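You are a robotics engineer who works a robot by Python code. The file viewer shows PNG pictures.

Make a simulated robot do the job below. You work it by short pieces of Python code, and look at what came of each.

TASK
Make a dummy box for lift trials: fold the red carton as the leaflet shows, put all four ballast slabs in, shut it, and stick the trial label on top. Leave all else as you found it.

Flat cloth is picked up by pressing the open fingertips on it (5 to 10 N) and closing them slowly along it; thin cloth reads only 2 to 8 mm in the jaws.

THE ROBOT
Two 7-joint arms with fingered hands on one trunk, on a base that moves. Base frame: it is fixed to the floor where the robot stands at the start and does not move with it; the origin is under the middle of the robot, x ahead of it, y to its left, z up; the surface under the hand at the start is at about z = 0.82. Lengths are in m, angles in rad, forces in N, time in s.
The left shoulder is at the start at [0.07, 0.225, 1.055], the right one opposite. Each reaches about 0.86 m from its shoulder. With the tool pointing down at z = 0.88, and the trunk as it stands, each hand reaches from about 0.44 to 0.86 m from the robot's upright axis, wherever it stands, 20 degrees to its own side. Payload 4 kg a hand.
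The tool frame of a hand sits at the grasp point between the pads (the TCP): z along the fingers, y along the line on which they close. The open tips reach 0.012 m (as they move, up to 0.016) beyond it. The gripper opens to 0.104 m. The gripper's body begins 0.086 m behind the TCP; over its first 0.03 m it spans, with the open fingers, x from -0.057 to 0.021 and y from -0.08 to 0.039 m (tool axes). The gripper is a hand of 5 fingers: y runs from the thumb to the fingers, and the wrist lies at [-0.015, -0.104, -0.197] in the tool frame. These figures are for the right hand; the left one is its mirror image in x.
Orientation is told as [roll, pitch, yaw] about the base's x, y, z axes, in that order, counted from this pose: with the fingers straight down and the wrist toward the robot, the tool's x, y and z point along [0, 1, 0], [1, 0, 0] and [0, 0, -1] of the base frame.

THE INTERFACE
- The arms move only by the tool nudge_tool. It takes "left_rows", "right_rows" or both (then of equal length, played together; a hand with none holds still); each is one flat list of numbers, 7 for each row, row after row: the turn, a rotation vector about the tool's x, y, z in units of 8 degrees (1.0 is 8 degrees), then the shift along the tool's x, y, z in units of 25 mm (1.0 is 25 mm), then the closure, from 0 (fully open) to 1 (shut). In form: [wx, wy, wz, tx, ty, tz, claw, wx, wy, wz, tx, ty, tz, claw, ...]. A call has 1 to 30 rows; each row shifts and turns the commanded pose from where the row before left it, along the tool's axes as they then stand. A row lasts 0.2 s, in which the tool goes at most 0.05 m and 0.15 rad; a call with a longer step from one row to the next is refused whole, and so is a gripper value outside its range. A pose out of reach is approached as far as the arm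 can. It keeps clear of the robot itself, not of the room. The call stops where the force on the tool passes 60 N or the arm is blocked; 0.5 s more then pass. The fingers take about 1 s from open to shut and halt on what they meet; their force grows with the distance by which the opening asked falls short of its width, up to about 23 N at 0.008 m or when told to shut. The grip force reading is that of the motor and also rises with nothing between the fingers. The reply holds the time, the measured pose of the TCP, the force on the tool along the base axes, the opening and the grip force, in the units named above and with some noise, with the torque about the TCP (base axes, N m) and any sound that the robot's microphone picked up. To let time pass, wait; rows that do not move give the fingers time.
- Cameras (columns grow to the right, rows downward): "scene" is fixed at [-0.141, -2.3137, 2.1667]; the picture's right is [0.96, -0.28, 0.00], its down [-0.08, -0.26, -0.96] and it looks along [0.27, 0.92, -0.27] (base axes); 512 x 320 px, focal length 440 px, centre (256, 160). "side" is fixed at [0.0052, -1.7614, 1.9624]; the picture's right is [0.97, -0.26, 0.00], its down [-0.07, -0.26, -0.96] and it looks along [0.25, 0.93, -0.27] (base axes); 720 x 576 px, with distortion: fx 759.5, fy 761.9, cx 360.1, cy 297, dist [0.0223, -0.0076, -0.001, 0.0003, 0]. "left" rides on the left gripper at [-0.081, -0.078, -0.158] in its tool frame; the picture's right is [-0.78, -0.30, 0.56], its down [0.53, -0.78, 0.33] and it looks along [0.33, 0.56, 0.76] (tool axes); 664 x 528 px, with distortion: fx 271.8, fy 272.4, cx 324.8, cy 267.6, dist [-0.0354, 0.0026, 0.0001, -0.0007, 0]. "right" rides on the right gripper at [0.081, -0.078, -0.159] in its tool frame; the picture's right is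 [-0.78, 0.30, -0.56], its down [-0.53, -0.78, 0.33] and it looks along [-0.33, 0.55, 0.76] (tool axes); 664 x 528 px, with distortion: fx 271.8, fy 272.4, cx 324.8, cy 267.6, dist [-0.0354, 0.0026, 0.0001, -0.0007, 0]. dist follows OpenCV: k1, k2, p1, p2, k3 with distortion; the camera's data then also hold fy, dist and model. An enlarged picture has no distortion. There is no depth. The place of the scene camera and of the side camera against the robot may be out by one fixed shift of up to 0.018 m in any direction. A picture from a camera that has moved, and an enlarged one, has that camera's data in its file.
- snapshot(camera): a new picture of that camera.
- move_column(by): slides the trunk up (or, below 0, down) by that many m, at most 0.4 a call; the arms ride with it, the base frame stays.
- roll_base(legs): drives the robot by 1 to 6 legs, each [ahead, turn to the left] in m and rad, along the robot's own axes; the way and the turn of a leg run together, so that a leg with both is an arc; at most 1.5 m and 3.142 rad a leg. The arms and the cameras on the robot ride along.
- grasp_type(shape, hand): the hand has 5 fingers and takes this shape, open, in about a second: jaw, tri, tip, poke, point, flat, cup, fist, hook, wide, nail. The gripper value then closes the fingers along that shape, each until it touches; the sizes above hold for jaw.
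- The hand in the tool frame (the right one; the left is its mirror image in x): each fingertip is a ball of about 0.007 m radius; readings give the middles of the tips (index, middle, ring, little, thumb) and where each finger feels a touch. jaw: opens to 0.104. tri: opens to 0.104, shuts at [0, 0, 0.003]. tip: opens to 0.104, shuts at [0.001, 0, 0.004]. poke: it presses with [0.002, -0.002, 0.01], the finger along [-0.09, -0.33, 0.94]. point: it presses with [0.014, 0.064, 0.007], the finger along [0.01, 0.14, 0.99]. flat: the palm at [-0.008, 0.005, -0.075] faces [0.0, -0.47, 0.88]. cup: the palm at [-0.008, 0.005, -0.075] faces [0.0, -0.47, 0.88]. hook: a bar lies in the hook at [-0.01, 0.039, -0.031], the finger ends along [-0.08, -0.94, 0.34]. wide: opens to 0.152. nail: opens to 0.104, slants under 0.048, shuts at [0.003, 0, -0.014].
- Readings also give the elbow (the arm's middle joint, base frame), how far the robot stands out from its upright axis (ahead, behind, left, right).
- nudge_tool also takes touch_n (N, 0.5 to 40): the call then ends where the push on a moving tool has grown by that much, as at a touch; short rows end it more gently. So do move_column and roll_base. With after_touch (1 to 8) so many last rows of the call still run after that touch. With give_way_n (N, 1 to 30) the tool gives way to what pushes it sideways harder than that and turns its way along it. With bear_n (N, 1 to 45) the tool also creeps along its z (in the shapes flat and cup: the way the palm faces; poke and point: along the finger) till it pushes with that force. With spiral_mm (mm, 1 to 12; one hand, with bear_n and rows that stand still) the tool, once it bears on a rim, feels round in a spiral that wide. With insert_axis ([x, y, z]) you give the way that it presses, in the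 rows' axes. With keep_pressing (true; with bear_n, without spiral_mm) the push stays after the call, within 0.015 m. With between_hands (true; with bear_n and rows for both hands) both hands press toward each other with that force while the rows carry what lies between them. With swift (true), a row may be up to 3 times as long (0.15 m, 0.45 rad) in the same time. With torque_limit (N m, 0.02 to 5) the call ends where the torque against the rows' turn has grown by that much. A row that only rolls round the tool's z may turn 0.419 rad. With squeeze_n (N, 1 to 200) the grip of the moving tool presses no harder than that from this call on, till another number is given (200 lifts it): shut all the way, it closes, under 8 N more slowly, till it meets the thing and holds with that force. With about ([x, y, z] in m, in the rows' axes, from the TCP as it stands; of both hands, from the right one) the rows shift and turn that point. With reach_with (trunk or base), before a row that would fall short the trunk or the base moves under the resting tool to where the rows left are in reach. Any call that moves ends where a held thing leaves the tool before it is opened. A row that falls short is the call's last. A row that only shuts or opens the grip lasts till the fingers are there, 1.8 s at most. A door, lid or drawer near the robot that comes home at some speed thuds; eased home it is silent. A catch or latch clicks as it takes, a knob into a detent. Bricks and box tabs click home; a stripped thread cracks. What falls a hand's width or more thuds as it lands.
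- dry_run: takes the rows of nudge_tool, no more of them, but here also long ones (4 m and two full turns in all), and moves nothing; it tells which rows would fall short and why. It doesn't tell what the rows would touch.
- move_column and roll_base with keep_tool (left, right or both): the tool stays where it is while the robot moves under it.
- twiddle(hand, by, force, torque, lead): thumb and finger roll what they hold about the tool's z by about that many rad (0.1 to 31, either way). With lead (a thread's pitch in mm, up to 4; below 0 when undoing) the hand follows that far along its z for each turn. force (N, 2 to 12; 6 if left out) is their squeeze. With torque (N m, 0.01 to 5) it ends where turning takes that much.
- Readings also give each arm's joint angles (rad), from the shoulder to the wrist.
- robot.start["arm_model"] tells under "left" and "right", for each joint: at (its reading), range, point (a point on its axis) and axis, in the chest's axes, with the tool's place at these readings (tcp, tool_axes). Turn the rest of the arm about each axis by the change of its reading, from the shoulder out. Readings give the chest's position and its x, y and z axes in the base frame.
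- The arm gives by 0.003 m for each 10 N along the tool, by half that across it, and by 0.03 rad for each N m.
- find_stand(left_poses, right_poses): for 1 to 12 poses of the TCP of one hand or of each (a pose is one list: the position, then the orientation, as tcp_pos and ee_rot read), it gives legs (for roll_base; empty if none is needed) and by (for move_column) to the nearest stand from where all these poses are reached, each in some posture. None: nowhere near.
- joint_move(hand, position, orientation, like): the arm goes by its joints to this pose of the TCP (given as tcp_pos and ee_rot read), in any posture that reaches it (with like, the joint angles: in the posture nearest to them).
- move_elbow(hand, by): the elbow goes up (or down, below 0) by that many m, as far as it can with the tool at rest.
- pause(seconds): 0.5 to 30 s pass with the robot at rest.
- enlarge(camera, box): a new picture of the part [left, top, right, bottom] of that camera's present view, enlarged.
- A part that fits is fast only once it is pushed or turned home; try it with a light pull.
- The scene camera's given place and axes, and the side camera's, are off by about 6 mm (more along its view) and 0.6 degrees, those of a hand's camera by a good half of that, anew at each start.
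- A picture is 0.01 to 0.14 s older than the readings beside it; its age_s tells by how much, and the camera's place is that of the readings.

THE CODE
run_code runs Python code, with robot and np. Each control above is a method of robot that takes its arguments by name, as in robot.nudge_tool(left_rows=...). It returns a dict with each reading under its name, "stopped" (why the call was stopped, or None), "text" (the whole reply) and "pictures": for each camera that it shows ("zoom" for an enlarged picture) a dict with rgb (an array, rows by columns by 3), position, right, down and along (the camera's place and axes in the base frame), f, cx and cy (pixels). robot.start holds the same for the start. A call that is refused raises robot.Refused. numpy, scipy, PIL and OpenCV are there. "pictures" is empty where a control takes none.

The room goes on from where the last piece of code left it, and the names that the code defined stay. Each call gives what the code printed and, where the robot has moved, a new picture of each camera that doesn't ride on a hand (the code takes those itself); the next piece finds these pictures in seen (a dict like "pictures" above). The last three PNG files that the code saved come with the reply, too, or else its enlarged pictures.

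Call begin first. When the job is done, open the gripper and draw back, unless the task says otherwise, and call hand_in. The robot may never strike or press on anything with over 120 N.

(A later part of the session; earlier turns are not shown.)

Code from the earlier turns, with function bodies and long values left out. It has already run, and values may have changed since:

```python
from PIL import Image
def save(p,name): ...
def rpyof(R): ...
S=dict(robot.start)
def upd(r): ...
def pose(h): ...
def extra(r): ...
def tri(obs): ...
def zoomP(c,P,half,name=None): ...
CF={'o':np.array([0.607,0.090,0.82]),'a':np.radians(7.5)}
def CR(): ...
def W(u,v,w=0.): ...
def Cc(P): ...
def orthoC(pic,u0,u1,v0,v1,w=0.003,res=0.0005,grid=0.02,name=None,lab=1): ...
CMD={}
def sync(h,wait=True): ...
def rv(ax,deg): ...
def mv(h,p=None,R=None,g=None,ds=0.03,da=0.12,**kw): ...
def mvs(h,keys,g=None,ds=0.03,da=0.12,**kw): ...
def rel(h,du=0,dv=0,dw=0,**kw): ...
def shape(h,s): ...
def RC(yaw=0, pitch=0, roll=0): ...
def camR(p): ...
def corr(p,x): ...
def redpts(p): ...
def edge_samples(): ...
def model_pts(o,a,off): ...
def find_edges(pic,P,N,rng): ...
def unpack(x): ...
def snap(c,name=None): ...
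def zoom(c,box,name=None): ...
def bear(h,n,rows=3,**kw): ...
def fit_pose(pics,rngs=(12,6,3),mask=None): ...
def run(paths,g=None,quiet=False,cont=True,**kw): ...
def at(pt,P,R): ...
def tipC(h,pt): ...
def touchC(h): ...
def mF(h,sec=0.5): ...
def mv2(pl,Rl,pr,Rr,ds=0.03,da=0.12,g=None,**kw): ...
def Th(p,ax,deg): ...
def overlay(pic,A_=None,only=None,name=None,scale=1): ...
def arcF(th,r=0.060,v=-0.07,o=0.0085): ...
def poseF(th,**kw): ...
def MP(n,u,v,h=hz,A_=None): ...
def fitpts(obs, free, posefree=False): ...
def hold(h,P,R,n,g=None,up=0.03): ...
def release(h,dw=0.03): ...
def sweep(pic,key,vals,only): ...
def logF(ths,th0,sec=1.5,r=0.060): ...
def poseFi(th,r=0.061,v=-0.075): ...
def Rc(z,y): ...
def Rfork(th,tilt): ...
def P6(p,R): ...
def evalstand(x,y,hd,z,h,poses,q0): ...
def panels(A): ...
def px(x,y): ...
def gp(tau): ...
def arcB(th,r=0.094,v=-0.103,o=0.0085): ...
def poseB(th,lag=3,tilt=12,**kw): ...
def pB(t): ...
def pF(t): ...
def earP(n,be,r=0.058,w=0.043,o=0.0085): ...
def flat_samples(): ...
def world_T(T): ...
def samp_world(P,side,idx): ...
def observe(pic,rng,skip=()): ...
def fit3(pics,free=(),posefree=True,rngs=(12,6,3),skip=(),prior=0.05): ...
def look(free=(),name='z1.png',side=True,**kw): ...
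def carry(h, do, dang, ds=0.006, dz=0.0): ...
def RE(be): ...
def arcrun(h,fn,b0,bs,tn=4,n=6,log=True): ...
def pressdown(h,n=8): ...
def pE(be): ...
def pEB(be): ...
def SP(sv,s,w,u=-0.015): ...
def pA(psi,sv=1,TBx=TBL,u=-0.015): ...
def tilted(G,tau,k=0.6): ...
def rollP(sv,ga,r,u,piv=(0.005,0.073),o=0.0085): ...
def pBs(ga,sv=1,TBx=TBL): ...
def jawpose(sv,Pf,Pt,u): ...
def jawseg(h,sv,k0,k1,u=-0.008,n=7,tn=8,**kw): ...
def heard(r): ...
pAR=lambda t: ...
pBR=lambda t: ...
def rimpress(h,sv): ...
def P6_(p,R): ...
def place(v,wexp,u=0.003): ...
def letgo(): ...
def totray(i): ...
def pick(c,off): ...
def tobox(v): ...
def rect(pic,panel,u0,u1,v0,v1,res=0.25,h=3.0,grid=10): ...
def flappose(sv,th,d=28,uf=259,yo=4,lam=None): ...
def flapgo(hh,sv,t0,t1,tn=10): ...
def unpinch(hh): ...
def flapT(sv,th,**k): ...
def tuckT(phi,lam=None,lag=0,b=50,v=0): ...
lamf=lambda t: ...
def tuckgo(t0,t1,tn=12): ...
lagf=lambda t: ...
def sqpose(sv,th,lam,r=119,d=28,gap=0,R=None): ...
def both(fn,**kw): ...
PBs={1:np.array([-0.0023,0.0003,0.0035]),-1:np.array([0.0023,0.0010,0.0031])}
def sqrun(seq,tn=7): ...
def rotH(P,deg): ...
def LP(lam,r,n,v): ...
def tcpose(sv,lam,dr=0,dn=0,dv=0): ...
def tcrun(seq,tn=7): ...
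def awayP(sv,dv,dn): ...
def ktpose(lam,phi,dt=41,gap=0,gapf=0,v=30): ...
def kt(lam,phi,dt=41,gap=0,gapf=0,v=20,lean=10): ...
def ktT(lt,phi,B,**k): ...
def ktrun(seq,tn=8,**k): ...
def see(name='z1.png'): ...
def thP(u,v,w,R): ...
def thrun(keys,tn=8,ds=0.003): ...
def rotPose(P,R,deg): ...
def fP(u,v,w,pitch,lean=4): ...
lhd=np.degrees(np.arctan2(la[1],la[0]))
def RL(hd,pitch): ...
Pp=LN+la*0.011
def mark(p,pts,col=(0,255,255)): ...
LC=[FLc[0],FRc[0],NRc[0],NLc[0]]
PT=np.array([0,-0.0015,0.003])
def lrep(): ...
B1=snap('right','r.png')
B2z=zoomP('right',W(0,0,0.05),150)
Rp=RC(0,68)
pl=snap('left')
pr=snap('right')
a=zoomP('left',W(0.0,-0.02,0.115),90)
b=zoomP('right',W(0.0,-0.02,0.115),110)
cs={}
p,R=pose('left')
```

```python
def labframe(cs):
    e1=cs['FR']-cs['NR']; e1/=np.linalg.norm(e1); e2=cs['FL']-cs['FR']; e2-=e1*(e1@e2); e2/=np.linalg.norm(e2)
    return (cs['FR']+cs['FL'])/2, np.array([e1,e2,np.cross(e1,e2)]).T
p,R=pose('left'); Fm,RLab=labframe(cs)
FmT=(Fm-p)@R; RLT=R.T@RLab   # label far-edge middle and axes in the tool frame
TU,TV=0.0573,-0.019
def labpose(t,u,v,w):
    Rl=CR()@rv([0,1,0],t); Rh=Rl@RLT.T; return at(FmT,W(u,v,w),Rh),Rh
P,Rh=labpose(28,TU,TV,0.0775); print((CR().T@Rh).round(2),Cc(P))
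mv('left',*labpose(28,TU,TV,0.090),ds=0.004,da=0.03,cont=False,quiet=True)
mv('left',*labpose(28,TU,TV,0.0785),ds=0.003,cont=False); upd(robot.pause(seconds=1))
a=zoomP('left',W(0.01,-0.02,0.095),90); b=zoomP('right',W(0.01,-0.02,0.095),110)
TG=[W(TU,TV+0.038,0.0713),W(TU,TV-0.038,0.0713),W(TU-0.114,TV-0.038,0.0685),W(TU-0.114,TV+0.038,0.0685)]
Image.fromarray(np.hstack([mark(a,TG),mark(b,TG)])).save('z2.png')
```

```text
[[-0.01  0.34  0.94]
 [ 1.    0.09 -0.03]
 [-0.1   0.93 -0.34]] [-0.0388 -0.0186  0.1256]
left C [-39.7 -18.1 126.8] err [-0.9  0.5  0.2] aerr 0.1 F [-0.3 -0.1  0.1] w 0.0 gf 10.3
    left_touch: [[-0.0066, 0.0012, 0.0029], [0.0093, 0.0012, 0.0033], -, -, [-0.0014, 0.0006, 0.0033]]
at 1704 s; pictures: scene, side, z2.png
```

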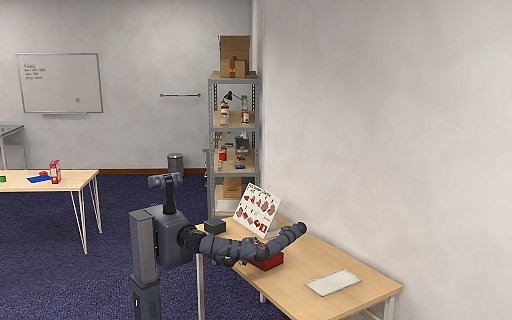

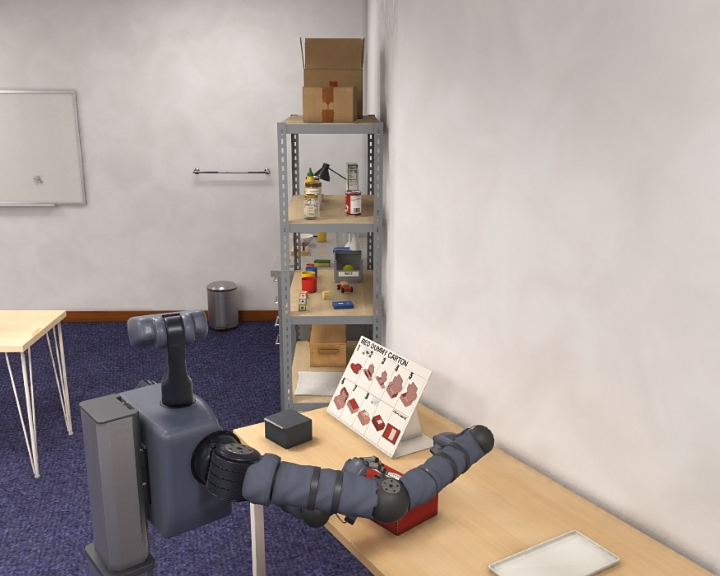

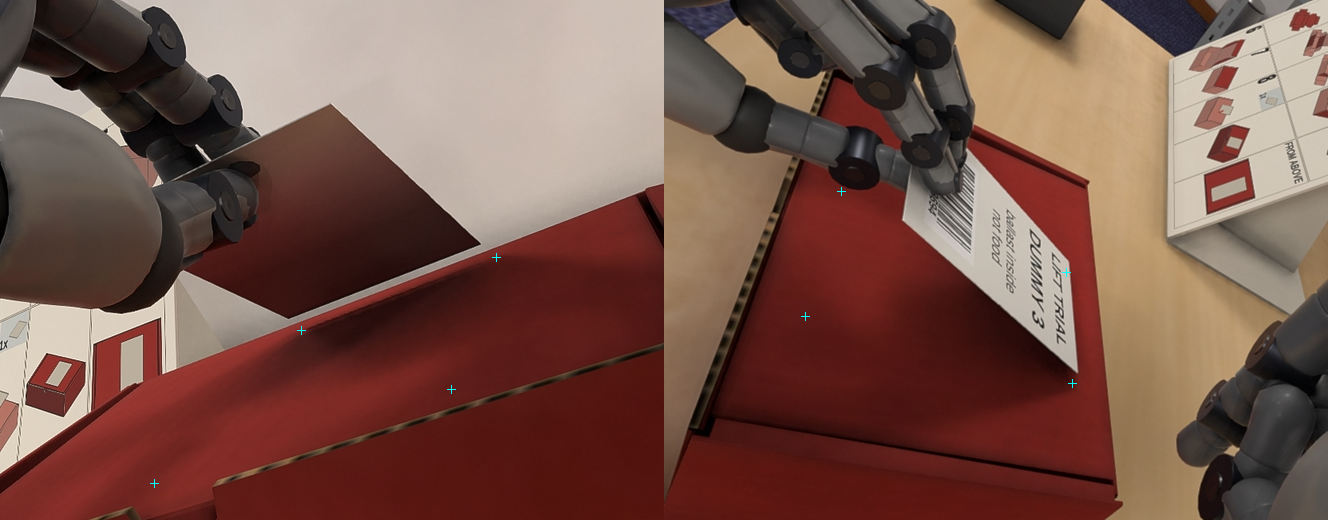

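```python
for n,qa,qb in (('FR',(481,243),(413,374)),('FL',(289,319),(404,258)),('NR',(330,104),(239,219))):
    P,e=tri([(a,*qa),(b,*qb)]); cs[n]=P; print(n,(Cc(P)*1000).round(1),np.round(e,4))
p,R=pose('left'); Fm,RLab=labframe(cs); print((CR().T@RLab).round(3))
Pc,Rcm=CMD['left']; FmT=(Fm-Pc)@Rcm; RLT=Rcm.T@RLab
print(FmT)
```

```text
FR [ 56.8 -55.1  77.1] [0.0002 0.0002]
FL [55.  21.8 77.7] [0.0013 0.0013]
NR [-43.3 -56.  131.6] [0.0001 0.0001]
[[ 0.878 -0.01   0.478]
 [ 0.008  1.     0.005]
 [-0.478 -0.     0.878]]
[ 0.0062 -0.0134  0.1058]
at 1704 s; pictures: none, as the robot has not moved
```

```python
mv('left',*labpose(28,TU,TV,0.0725),ds=0.0015,touch_n=2,cont=False)
P0h,R0h=labpose(28,TU,TV,0.0715); Pin0=P0h+R0h@np.array([0,0.001,0.003]); Fe=W(TU,TV,0.0715)
def lowpose(t,dp):
    G=CR()@rv([0,1,0],t-28)@CR().T; Pin=Fe+G@(Pin0-Fe); Rh=CR()@rv([0,1,0],dp)@CR().T@R0h
    return at([0,0.001,0.003],Pin,Rh),Rh
print(Cc(lowpose(28,0)[0]),Cc(lowpose(18,4)[0]))
r=run({'left':[lowpose(t,(28-t)*0.3) for t in np.linspace(28,18,11)]},touch_n=3,cont=False); upd(robot.pause(seconds=0.5)); print(S['left_mean force'],heard(r))
a=zoomP('left',W(0.01,-0.02,0.085),90); b=zoomP('right',W(0.01,-0.02,0.085),110)
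Image.fromarray(np.hstack([mark(a,TG),mark(b,TG)])).save('z2.png')
```

```text
left C [-39.2 -19.4 119.8] err [-1.3  0.7 -1. ] aerr 0.2 F [ 0.7 -0.1 -0.2] w 0.0 gf 10.3
    left_touch: [[-0.0072, 0.0007, 0.0029], [0.0088, 0.0027, 0.0024], -, -, [-0.0007, 0.0009, 0.0027]]
[-0.0379 -0.02    0.1198] [-0.0449 -0.02    0.1033]
left C [-46.6 -19.7 102.6] err [-1.7  0.4 -0.6] aerr 0.3 F [ 0.4 -0.6  0.3] w 0.0 gf 10.2
    left_touch: [[-0.0068, -0.0003, 0.0048], [0.0092, 0.0023, 0.0044], -, -, [0.0, 0.001, 0.0024]]
[-0.13, -0.39, 0.5] []
at 1709 s; pictures: scene, side, z2.png
```

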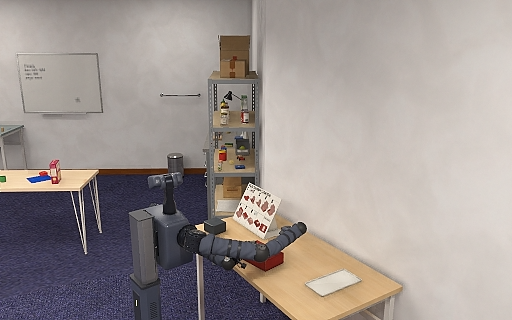

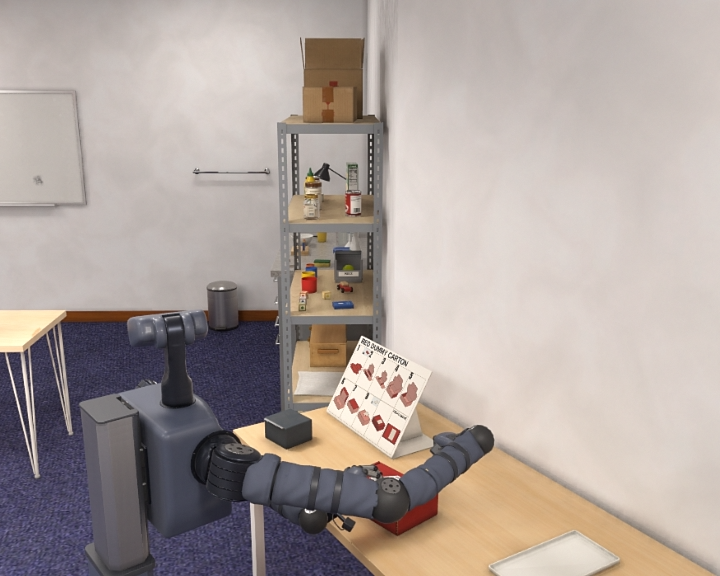

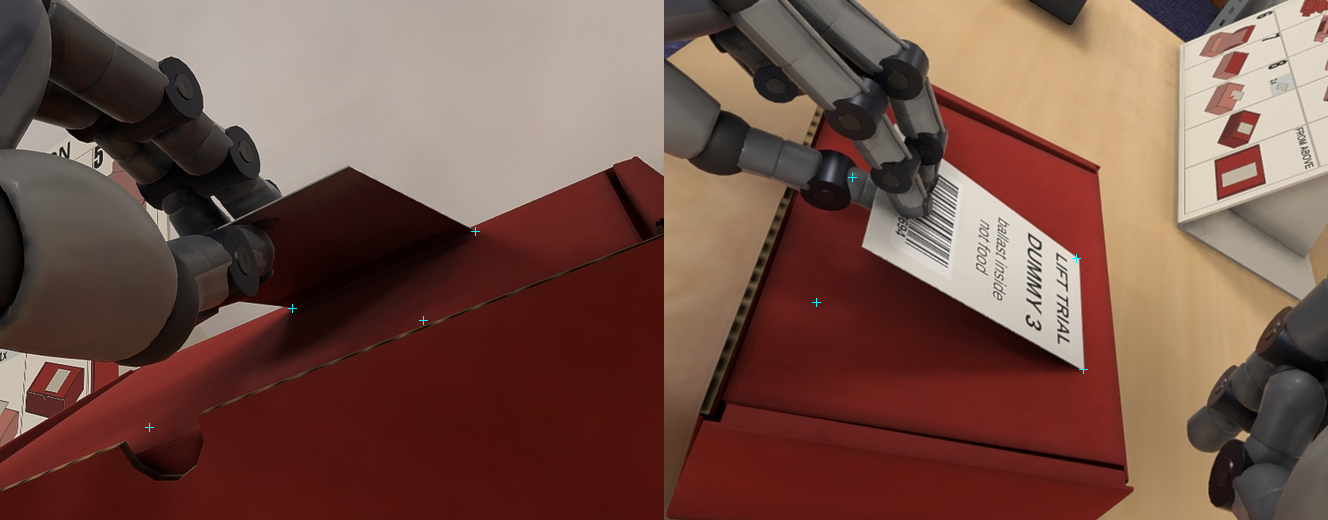

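```python
Rr=RC(70,20)
mv('right',at(PBs[-1],W(0.049,TV,0.125),Rr),Rr,quiet=True)
mv('right',at(PBs[-1],W(0.049,TV,0.092),Rr),Rr,ds=0.005,touch_n=2); upd(robot.pause(seconds=0.5))
e=(pose('right')[0]-CMD['right'][0]); e[2]=0; mv('right',CMD['right'][0]-e,quiet=True)
r=mv('right',CMD['right'][0]+[0,0,-0.016],ds=0.001,touch_n=2); upd(robot.pause(seconds=0.5))
p,R=pose('right'); print('ball',(Cc(p+R@np.array(S['right_fingertips'][0]))*1000).round(1),S['right_mean force'],S['left_mean force'],heard(r))
a=zoomP('left',W(0.01,-0.02,0.085),90); b=snap('right')
Image.fromarray(np.hstack([mark(a,TG),mark(b,TG)])).save('z2.png')
```

```text
right C [ 50.1 -22.8  97. ] err [-0.4 -1.1  2.4] aerr 0.1 F [0.5 0.6 0.4] w 0.0001 gf 0.0
    left_touch: [[-0.0079, -0.0002, 0.0039], [0.0088, 0.0022, 0.0039], -, -, [-0.001, 0.0017, 0.0023]]
right C [ 51.4 -20.6  82.2] err [ 0.8 -0.3 -0. ] aerr 0.1 F [0.3 0.6 0.2] w 0.0001 gf 0.0
    left_touch: [[-0.0086, 0.0007, 0.0041], [0.01, 0.002, 0.0036], -, -, [-0.0015, 0.0007, 0.0016]] | right_touch: [[0.0044, 0.001, 0.0102], -, -, -, -] | stopped in row 16 (right hand): the force on the tool changed by as much as was asked; ~
ball [ 49.9 -18.   79.7] [0.14, 0.17, 0.71] [0.24, 0.21, 0.35] []
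at 1717 s; pictures: scene, side, z2.png
```

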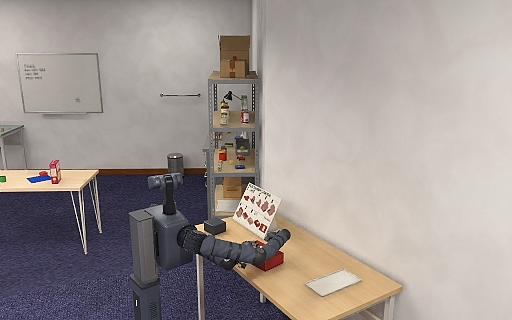

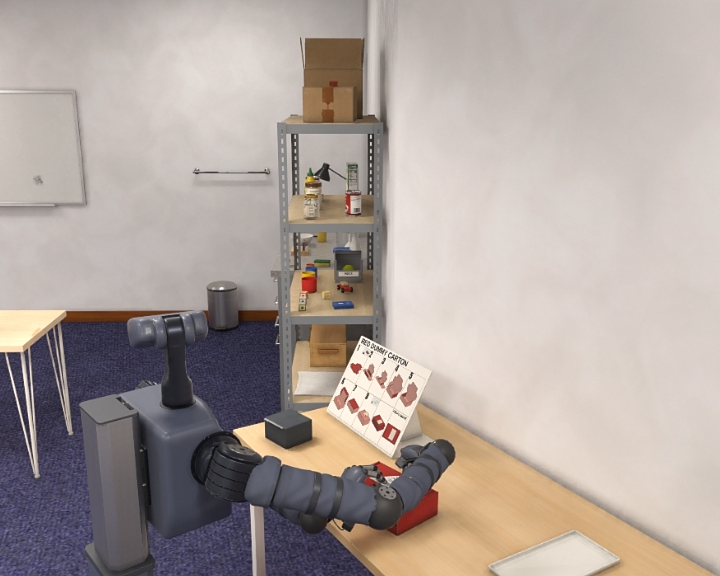

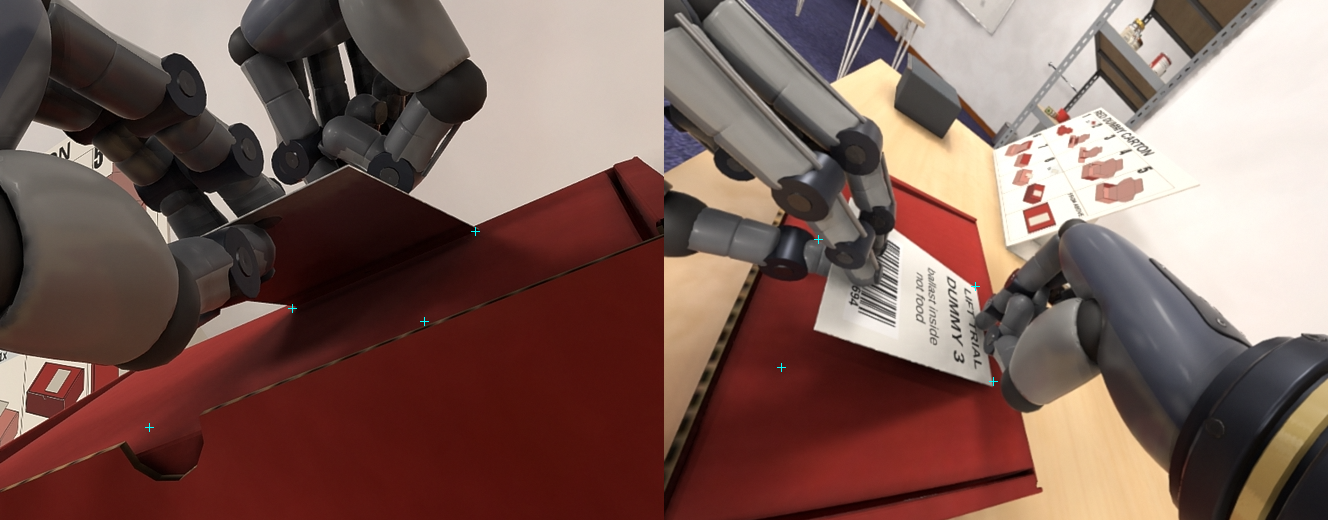

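```python
r=bear('right',4,rows=6,keep_pressing=True)
P,R=CMD['left']
r=run({'left':[(P+[0,0,0.001*i],R) for i in (0,1,2,3,3)]},g={'left':[0.97,0.94,0.9,0.87,0.86]}); upd(robot.pause(seconds=0.5))
a=zoomP('left',W(0.01,-0.02,0.085),90); b=snap('right'); im1=np.hstack([mark(a,TG),mark(b,TG)])
r=mv('left',CMD['left'][0]+CR()@[-0.03,0,0.004],ds=0.002,touch_n=2.5); upd(robot.pause(seconds=1)); print(heard(r),S['right_mean force'],S['left_mean force'])
a=zoomP('left',W(0.01,-0.02,0.085),90); b=snap('right')
Image.fromarray(np.vstack([im1,np.hstack([mark(a,TG),mark(b,TG)])])).save('z2.png')
```

```text
right C [ 52.6 -20.9  82.3] err [ 1.9 -0.9  1.2] aerr 0.3 F [ 0.3 -0.   4.9] w 0.0001 gf 0.0
    left_mean force: [0.21, 0.24, -0.38] | left_touch: [[-0.0095, 0.0002, 0.0038], [0.0095, 0.0022, 0.004], -, -, [-0.0004, 0.0004, 0.0017]] | right_mean force: [0.47, -0.16, 3.32] | right_still pressing with: 4 | right_touch: [[0.0051, 0.0022, 0.0105], -, -, -, -] | right joints allow a turn about the tool's z of: [0.524, -0.698]
left C [-46.2 -18.9 105.9] err [-1.3  1.1 -0.3] aerr 0.3 F [-0.3  0.4  0.1] w 0.0159 gf 0.1
    right_still pressing with: 4 | right_touch: [[0.0047, -0.0003, 0.009], -, -, -, -]
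left C [-76.7 -20.1 108.9] err [-1.8 -0.1 -1.3] aerr 0.2 F [-0.9 -0.1  0.6] w 0.0165 gf 0.0
    right_still pressing with: 4 | right_touch: [[0.0047, 0.0026, 0.0112], -, -, -, -]
[] [0.4, 1.16, 4.28] [-0.08, 0.02, -0.03]
at 1726 s; pictures: scene, side, z2.png
```

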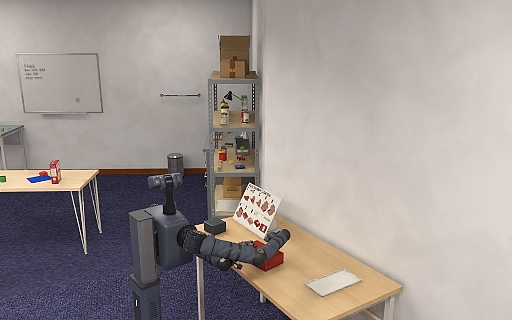

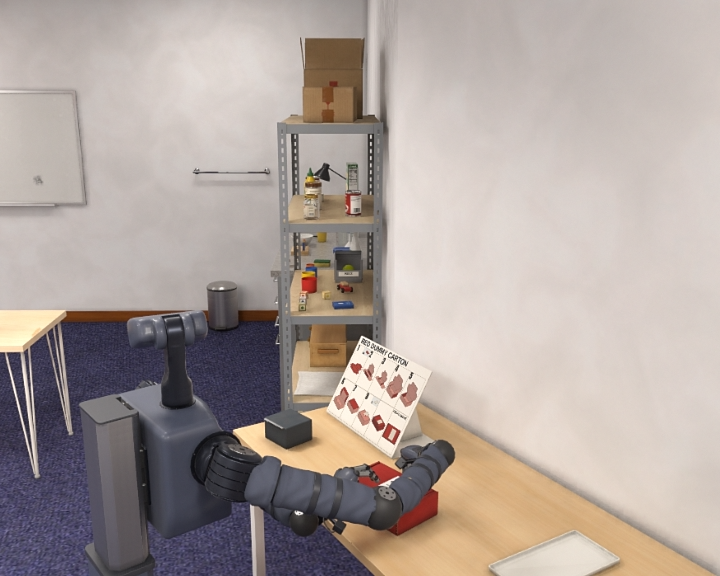

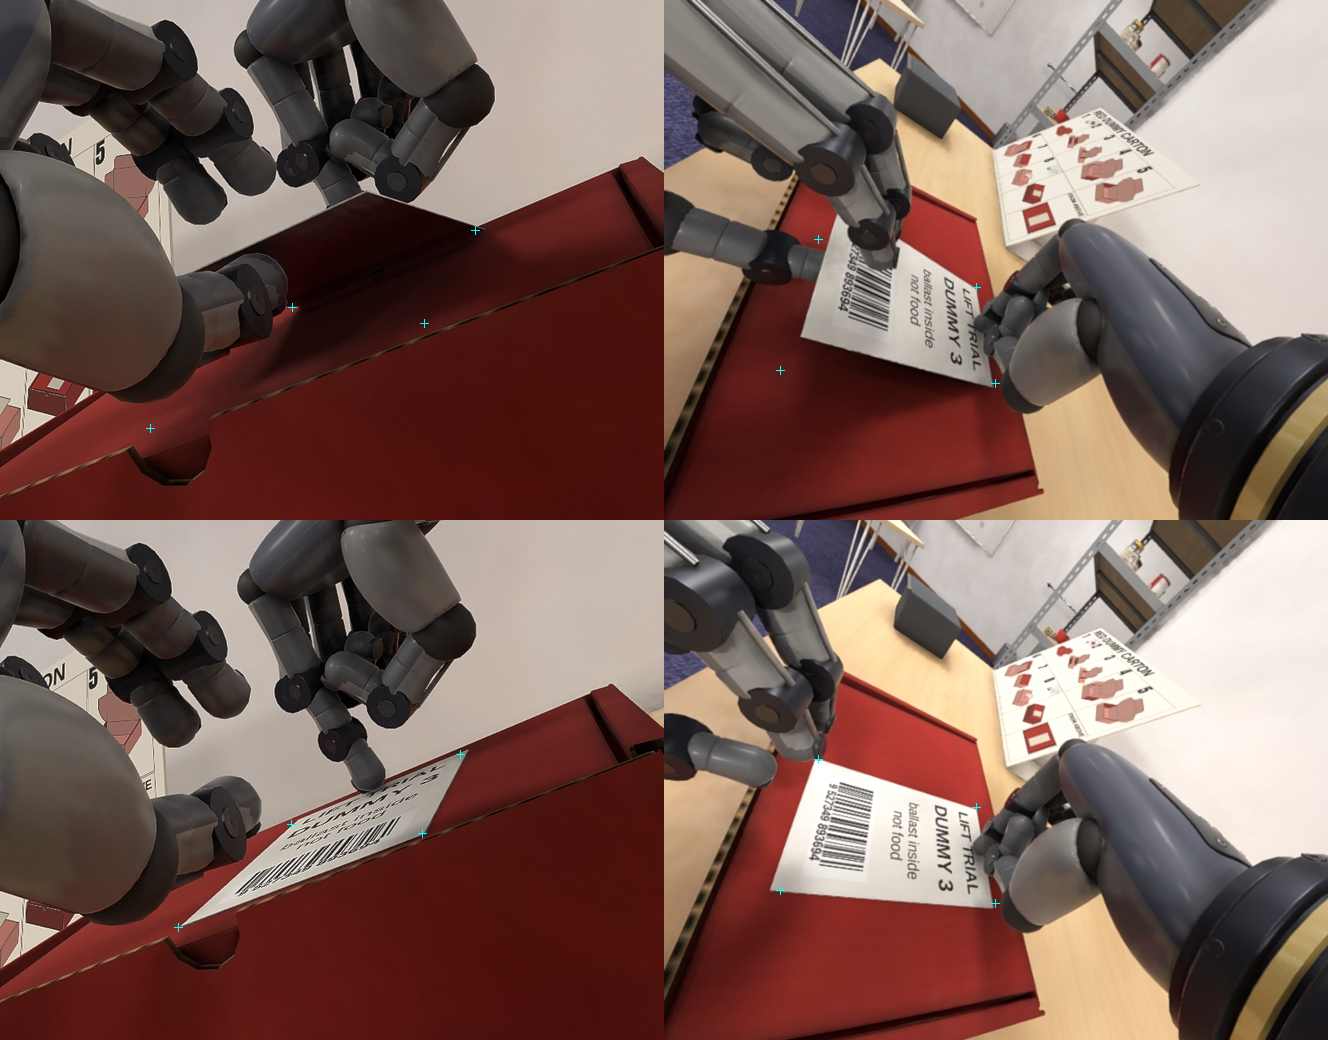

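```python
mvs('left',[(CMD['left'][0]+CR()@[-0.02,0,0.05],CMD['left'][1]),(W(-0.06,0.17,0.17),RC(-30,35))],quiet=True)
lidw=lambda u: 0.0688+(u+0.047)*0.026
def presspt(u,v,n=8):
    rel('right',dw=0.006,quiet=True); 
    mv('right',at(PBs[-1],W(u,v,lidw(u)+0.0145),Rr),Rr,quiet=True)
    r=mv('right',at(PBs[-1],W(u,v,lidw(u)+0.000),Rr),Rr,ds=0.002,touch_n=3,quiet=True)
    r=run({'right':[CMD['right']]*6},bear_n=n,quiet=True)
    p,R=pose('right'); print((u,round(v,3)),(Cc(p+R@np.array(S['right_fingertips'][0]))*1000).round(1),np.round(S['right_mean force'],1),heard(r))
    sync('right',wait=False); CMD['right']=(CMD['right'][0],Rr)
sync('right',wait=False); CMD['right']=(CMD['right'][0],Rr)
for u in (0.025,0.0,-0.025,-0.048): presspt(u,TV)
rel('right',dw=0.03,quiet=True); upd(robot.pause(seconds=0.5))
pl=snap('left'); pr=snap('right'); Image.fromarray(np.hstack([mark(pl,TG),mark(pr,TG)])).save('z1.png')
```

```text
(0.025, -0.019) [ 26.7 -19.7  77.5] [-0.1 -0.3  6.2] []
(0.0, -0.019) [ -0.7 -18.6  77.2] [ 0.1 -1.2  6.4] []
(-0.025, -0.019) [-25.1 -21.5  76.2] [-0.6 -1.9  7.1] []
(-0.048, -0.019) [-46.6 -19.3  74.4] [-0.5 -1.   6.2] []
at 1747 s; pictures: scene, side, z1.png
```

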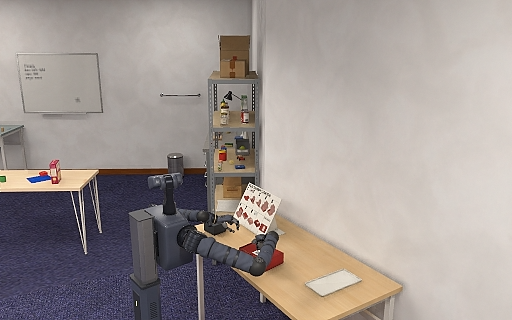

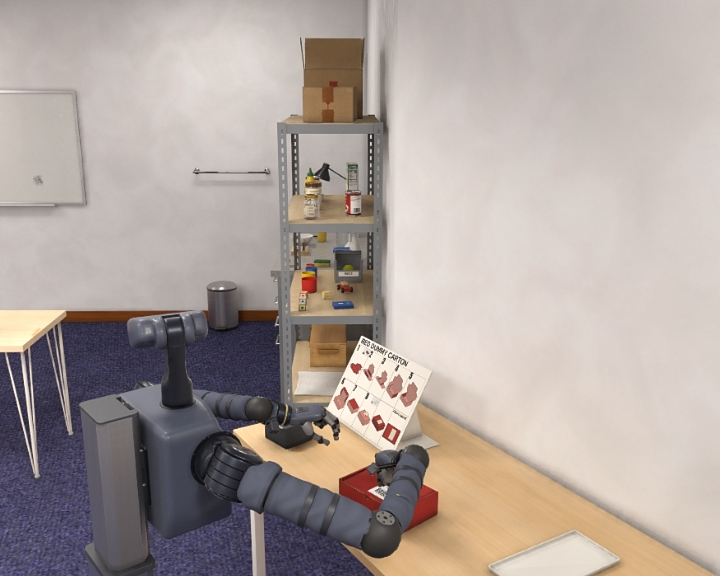

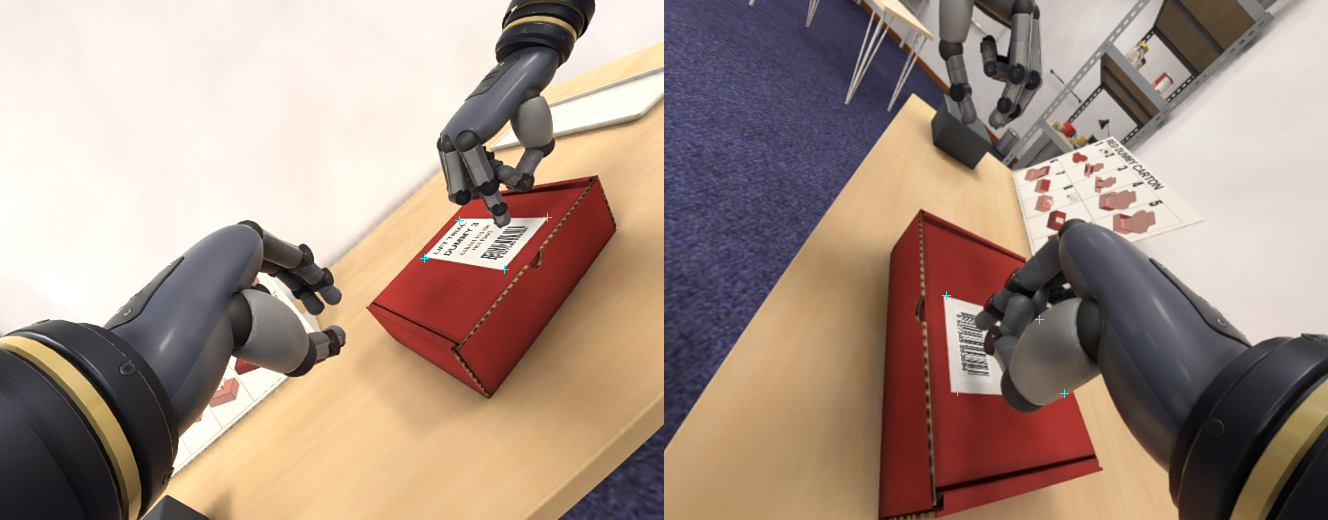

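```python
for dv,us in ((0.028,(-0.049,-0.025,0.0,0.025,0.049)),(0.0,(0.049,)),(-0.029,(0.049,0.025,0.0,-0.025,-0.049))):
    for u in us: presspt(u,TV+dv,9)
rel('right',dw=0.03,quiet=True); upd(robot.pause(seconds=0.5))
a=zoomP('left',W(0.0,-0.02,0.07),70); Image.fromarray(mark(a,TG)).save('z1.png')
```

```text
(-0.049, 0.009) [-48.9   7.5  73.1] [-1.2 -0.8  7.1] []
(-0.025, 0.009) [-23.9   9.4  75.9] [ 0.1 -0.9  7.3] []
(0.0, 0.009) [ 1.1  6.1 76.5] [-0.2 -0.8  7. ] []
(0.025, 0.009) [26.6 10.  78.3] [-0.2 -0.8  6.9] []
(0.049, 0.009) [50.   9.4 77.7] [ 0.1 -0.3  7.3] []
(0.049, -0.019) [ 49.2 -20.6  77.4] [-0.2 -0.7  7. ] []
(0.049, -0.048) [ 49.5 -47.8  76.2] [-0.  -0.9  6.9] []
(0.025, -0.048) [ 26.  -49.2  78.4] [-0.4 -1.2  7.2] []
(0.0, -0.048) [  1.9 -48.4  76. ] [-0.8 -1.3  6.8] []
(-0.025, -0.048) [-25.4 -48.8  74.8] [-1.2 -1.2  6.8] []
(-0.049, -0.048) [-47.9 -50.   73.9] [-1.  -1.7  8.1] []
at 1794 s; pictures: scene, side, z1.png
```

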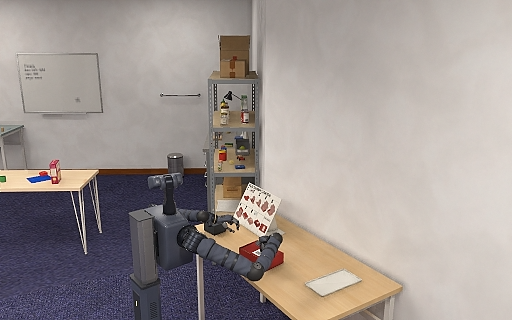

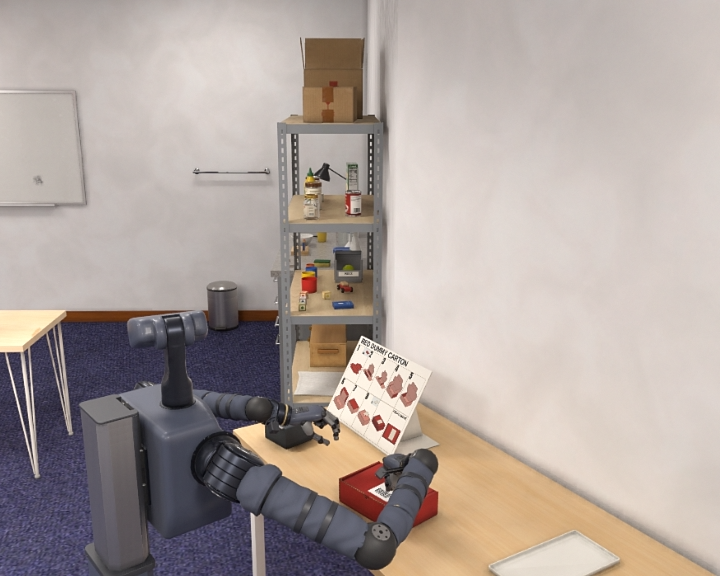

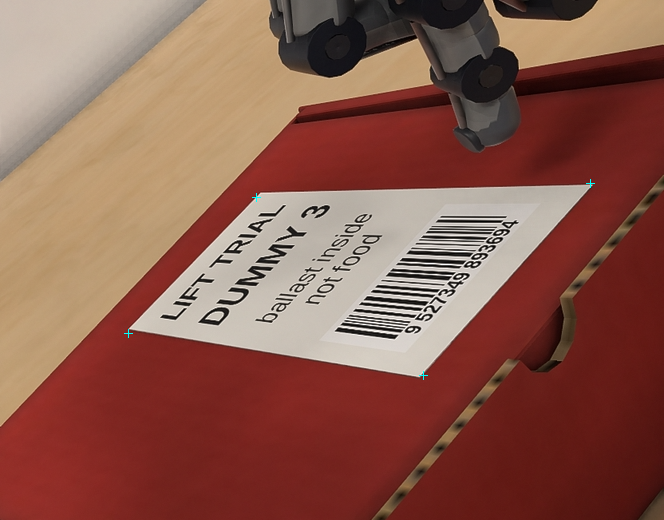

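```python
def wipe(v,us,n=6):
    rel('right',dw=0.006,quiet=True)
    mv('right',at(PBs[-1],W(us[0],v,lidw(us[0])+0.0145),Rr),Rr,quiet=True)
    mv('right',at(PBs[-1],W(us[0],v,lidw(us[0])),Rr),Rr,ds=0.002,touch_n=3,quiet=True)
    P=CMD['right'][0]; wps=[(P,Rr)]*3
    for a_,b_ in zip(us[:-1],us[1:]):
        for u in np.linspace(a_,b_,int(abs(b_-a_)/0.005)+2)[1:]: wps.append((P+CR()@[u-us[0],0,lidw(u)-lidw(us[0])],Rr))
    assert len(wps)<=30
    r=run({'right':wps},bear_n=n,quiet=True); p,R=pose('right')
    print(v,(Cc(p+R@np.array(S['right_fingertips'][0]))*1000).round(1),(np.array(S['right_force'])@CR()).round(1),heard(r))
    sync('right',wait=False); CMD['right']=(CMD['right'][0],Rr)
wipe(TV,[0.0,0.012])
rel('right',dw=0.03,quiet=True); upd(robot.pause(seconds=0.5))
a2=zoomP('left',W(0.0,-0.02,0.07),70); Image.fromarray(np.hstack([mark(a,TG),mark(a2,TG)])).save('z1.png')
```

```text
-0.019 [ 12.2 -17.8  76.9] [-2.   0.3  6.2] []
at 1800 s; pictures: scene, side, z1.png
```

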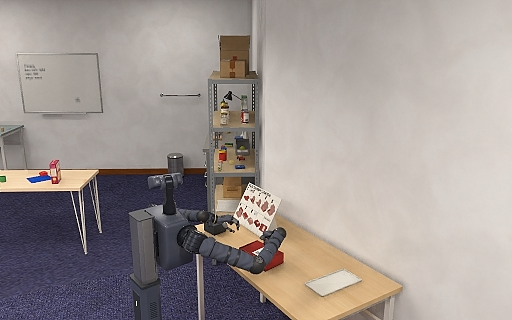

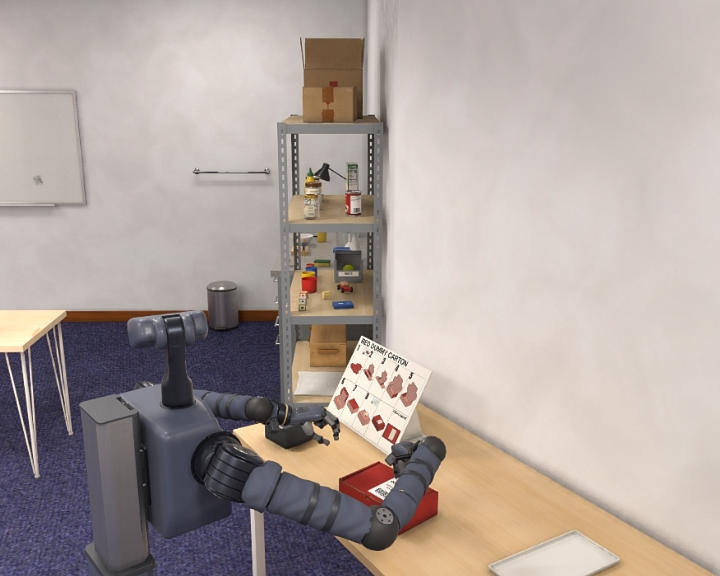

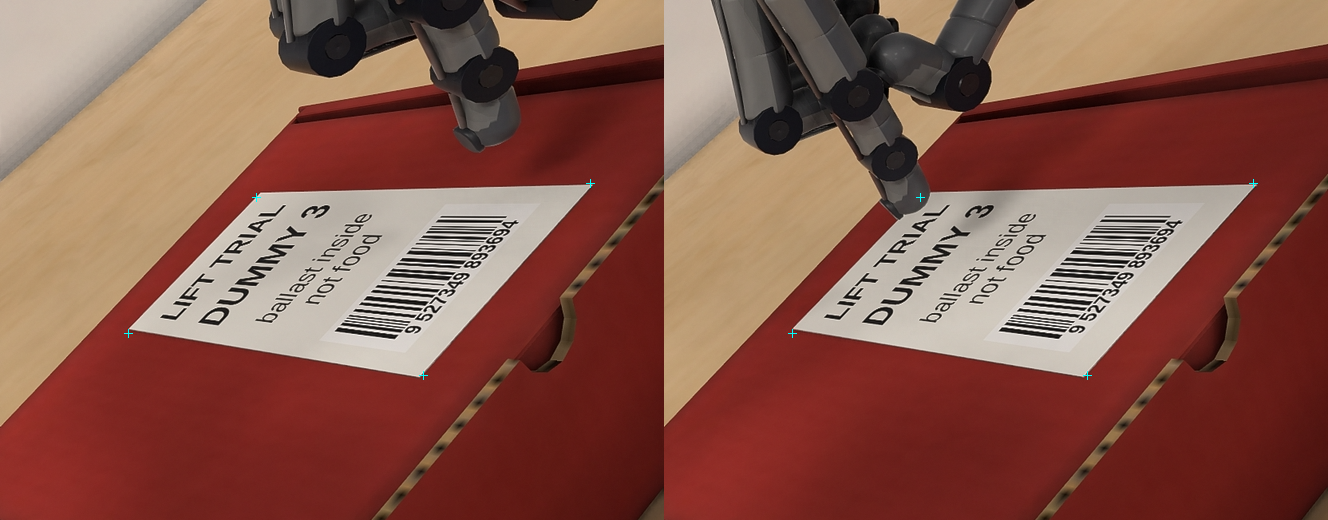

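```python
for i,dv in enumerate((0.03,0.01,-0.01,-0.03)):
    wipe(TV+dv,[0.053,-0.053] if i%2==0 else [-0.053,0.053],7)
rel('right',dw=0.03,quiet=True)
mv('right',W(0.05,-0.08,0.17),RC(45,10),quiet=True); upd(robot.pause(seconds=2))
B3=snap('right','r.png'); a2=zoomP('left',W(0.0,0.0,0.05),120,'z1.png')
orthoC(B3,-0.1,0.1,-0.14,0.14,w=0.0705,res=0.0004,grid=0.02,name='o.png');
```

```text
0.011 [-47.3   8.2  73.6] [ 1.1 -2.2  7.6] []
-0.009 [50.7 -6.7 78.6] [-2.4  0.2  6.5] []
-0.028999999999999998 [-48.4 -28.   72.8] [2.8 0.5 7.8] []
-0.049 [ 46.6 -56.6  79.4] [-2.8 -1.1  6.9] []
at 1837 s; pictures: scene, side, r.png, z1.png, o.png
```

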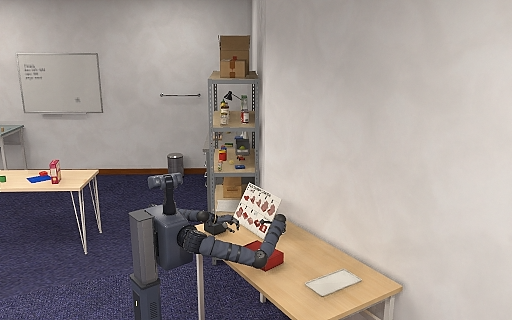

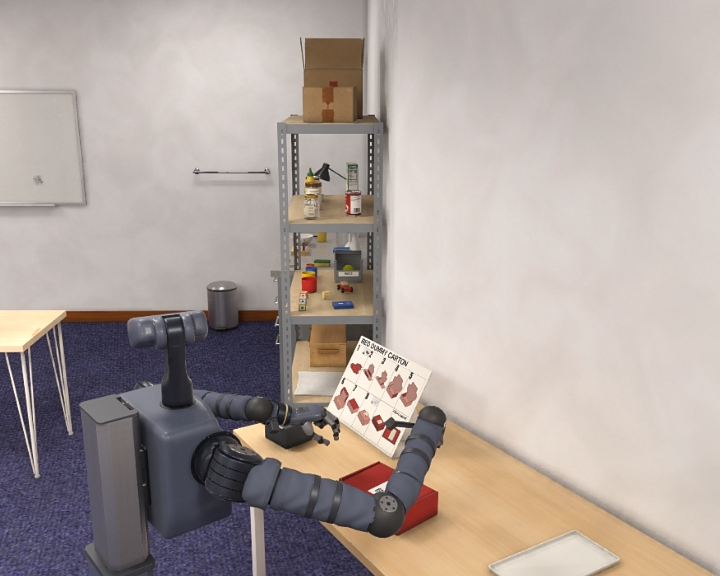

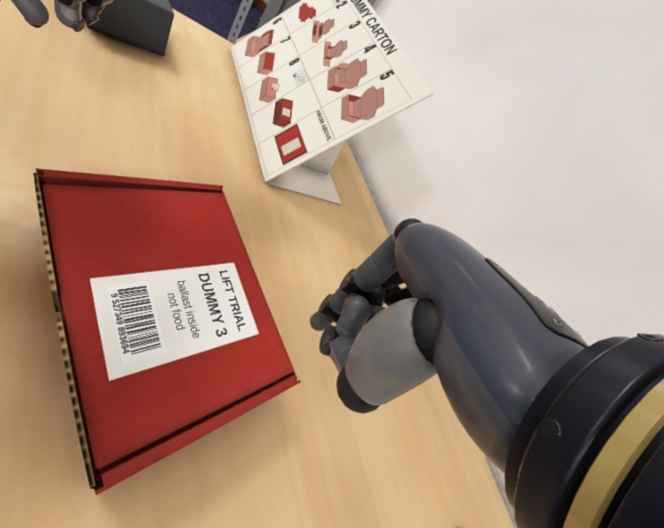

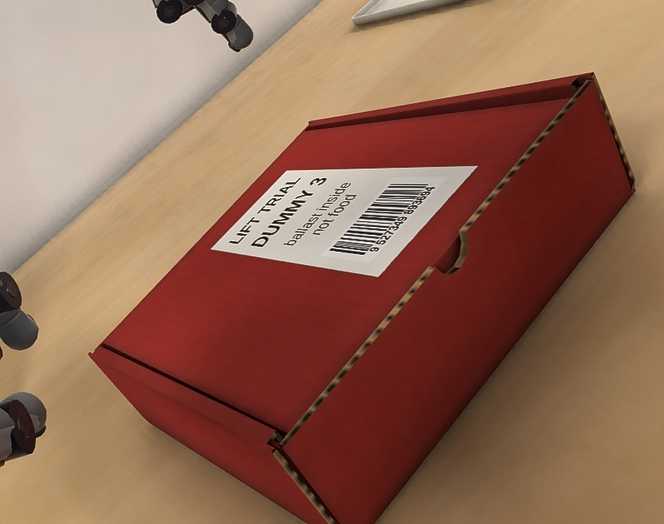

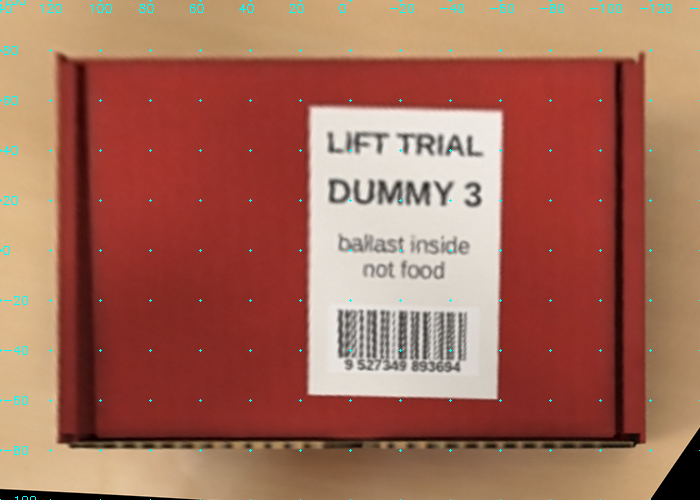

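```python
mv2(W(-0.08,0.22,0.22),RC(-40,15),W(-0.06,-0.22,0.22),RC(45,5),quiet=True)
shape('left','jaw'); shape('right','jaw'); upd(robot.pause(seconds=0.5))
c1=zoomP('left',W(0,0,0.05),85)
upd(robot.pause(seconds=20))
c2=zoomP('left',W(0,0,0.05),85); c3=zoomP('right',W(0,0,0.05),85)
Image.fromarray(np.hstack([c1['rgb'][:520],c2['rgb'][:520]])).save('z1.png')
pr=snap('right'); pl=snap('left')
DP=[np.array([0.3659,0.4621,0.8941]),np.array([0.4615,0.5108,0.8937]),np.array([0.354,0.4655,0.8949])]
TP=[np.array([0.7388,-0.2884,0.83]),np.array([1.0617,-0.3454,0.8304])]
Image.fromarray(np.hstack([mark(pl,DP+TP),mark(pr,DP+TP)])).save('z2.png'); save(c3,'z3.png')
print(S['left_width'],S['right_width'],S['left_mean force'],S['right_mean force'])
```

```text
0.0974 0.0964 [-0.02, -0.01, 0.01] [-0.04, 0.04, -0.02]
at 1865 s; pictures: scene, side, z1.png, z2.png, z3.png
```

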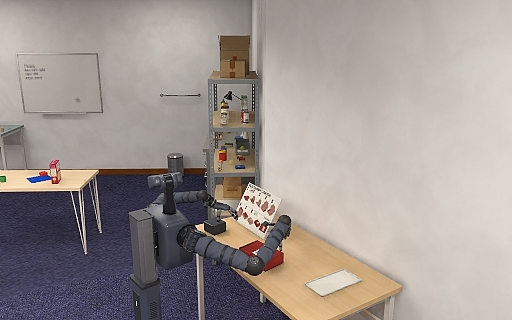

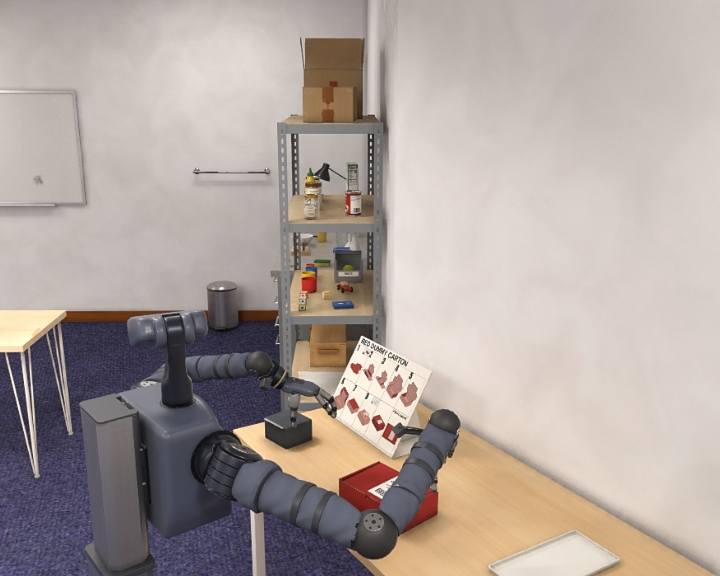

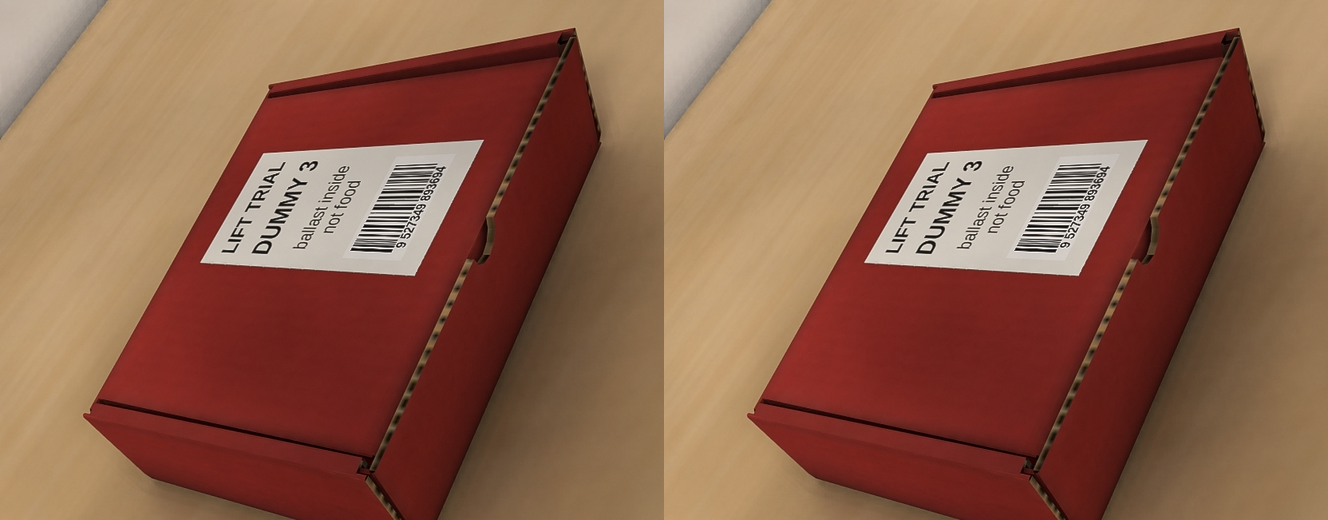

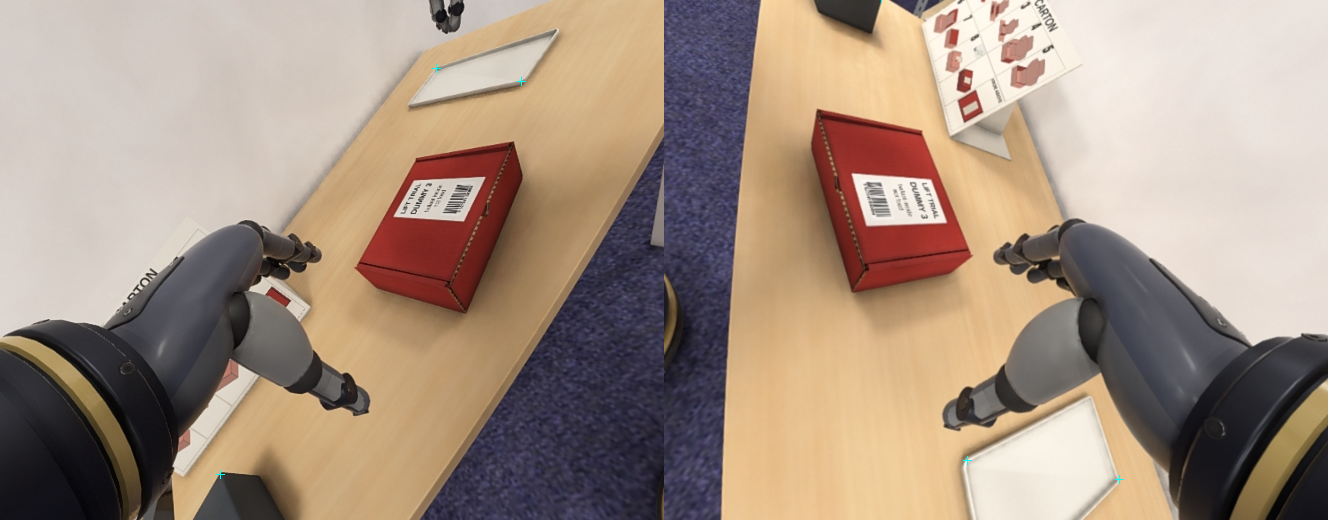

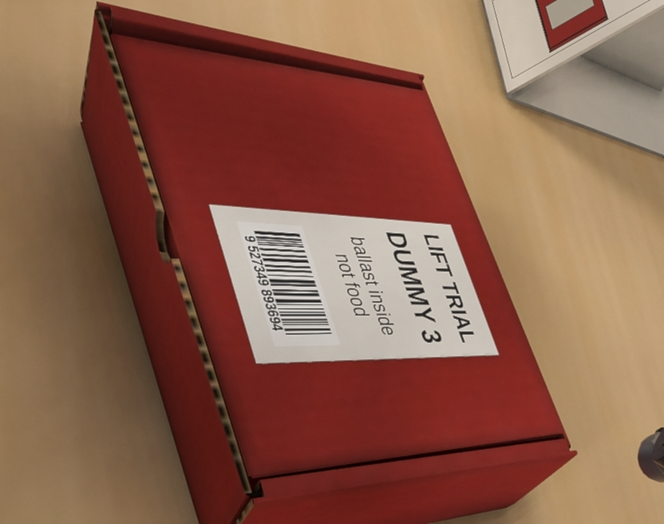

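```python
r=upd(robot.roll_base(legs=[[-0.15,0]])); print(extra(r),S['robot x, y, heading']); upd(robot.pause(seconds=1))
zoom('side',[250,330,640,576],'z1.png');
```

```text
[-0.1542, -0.1574, 0.402]
at 1871 s; pictures: scene, side, z1.png
```

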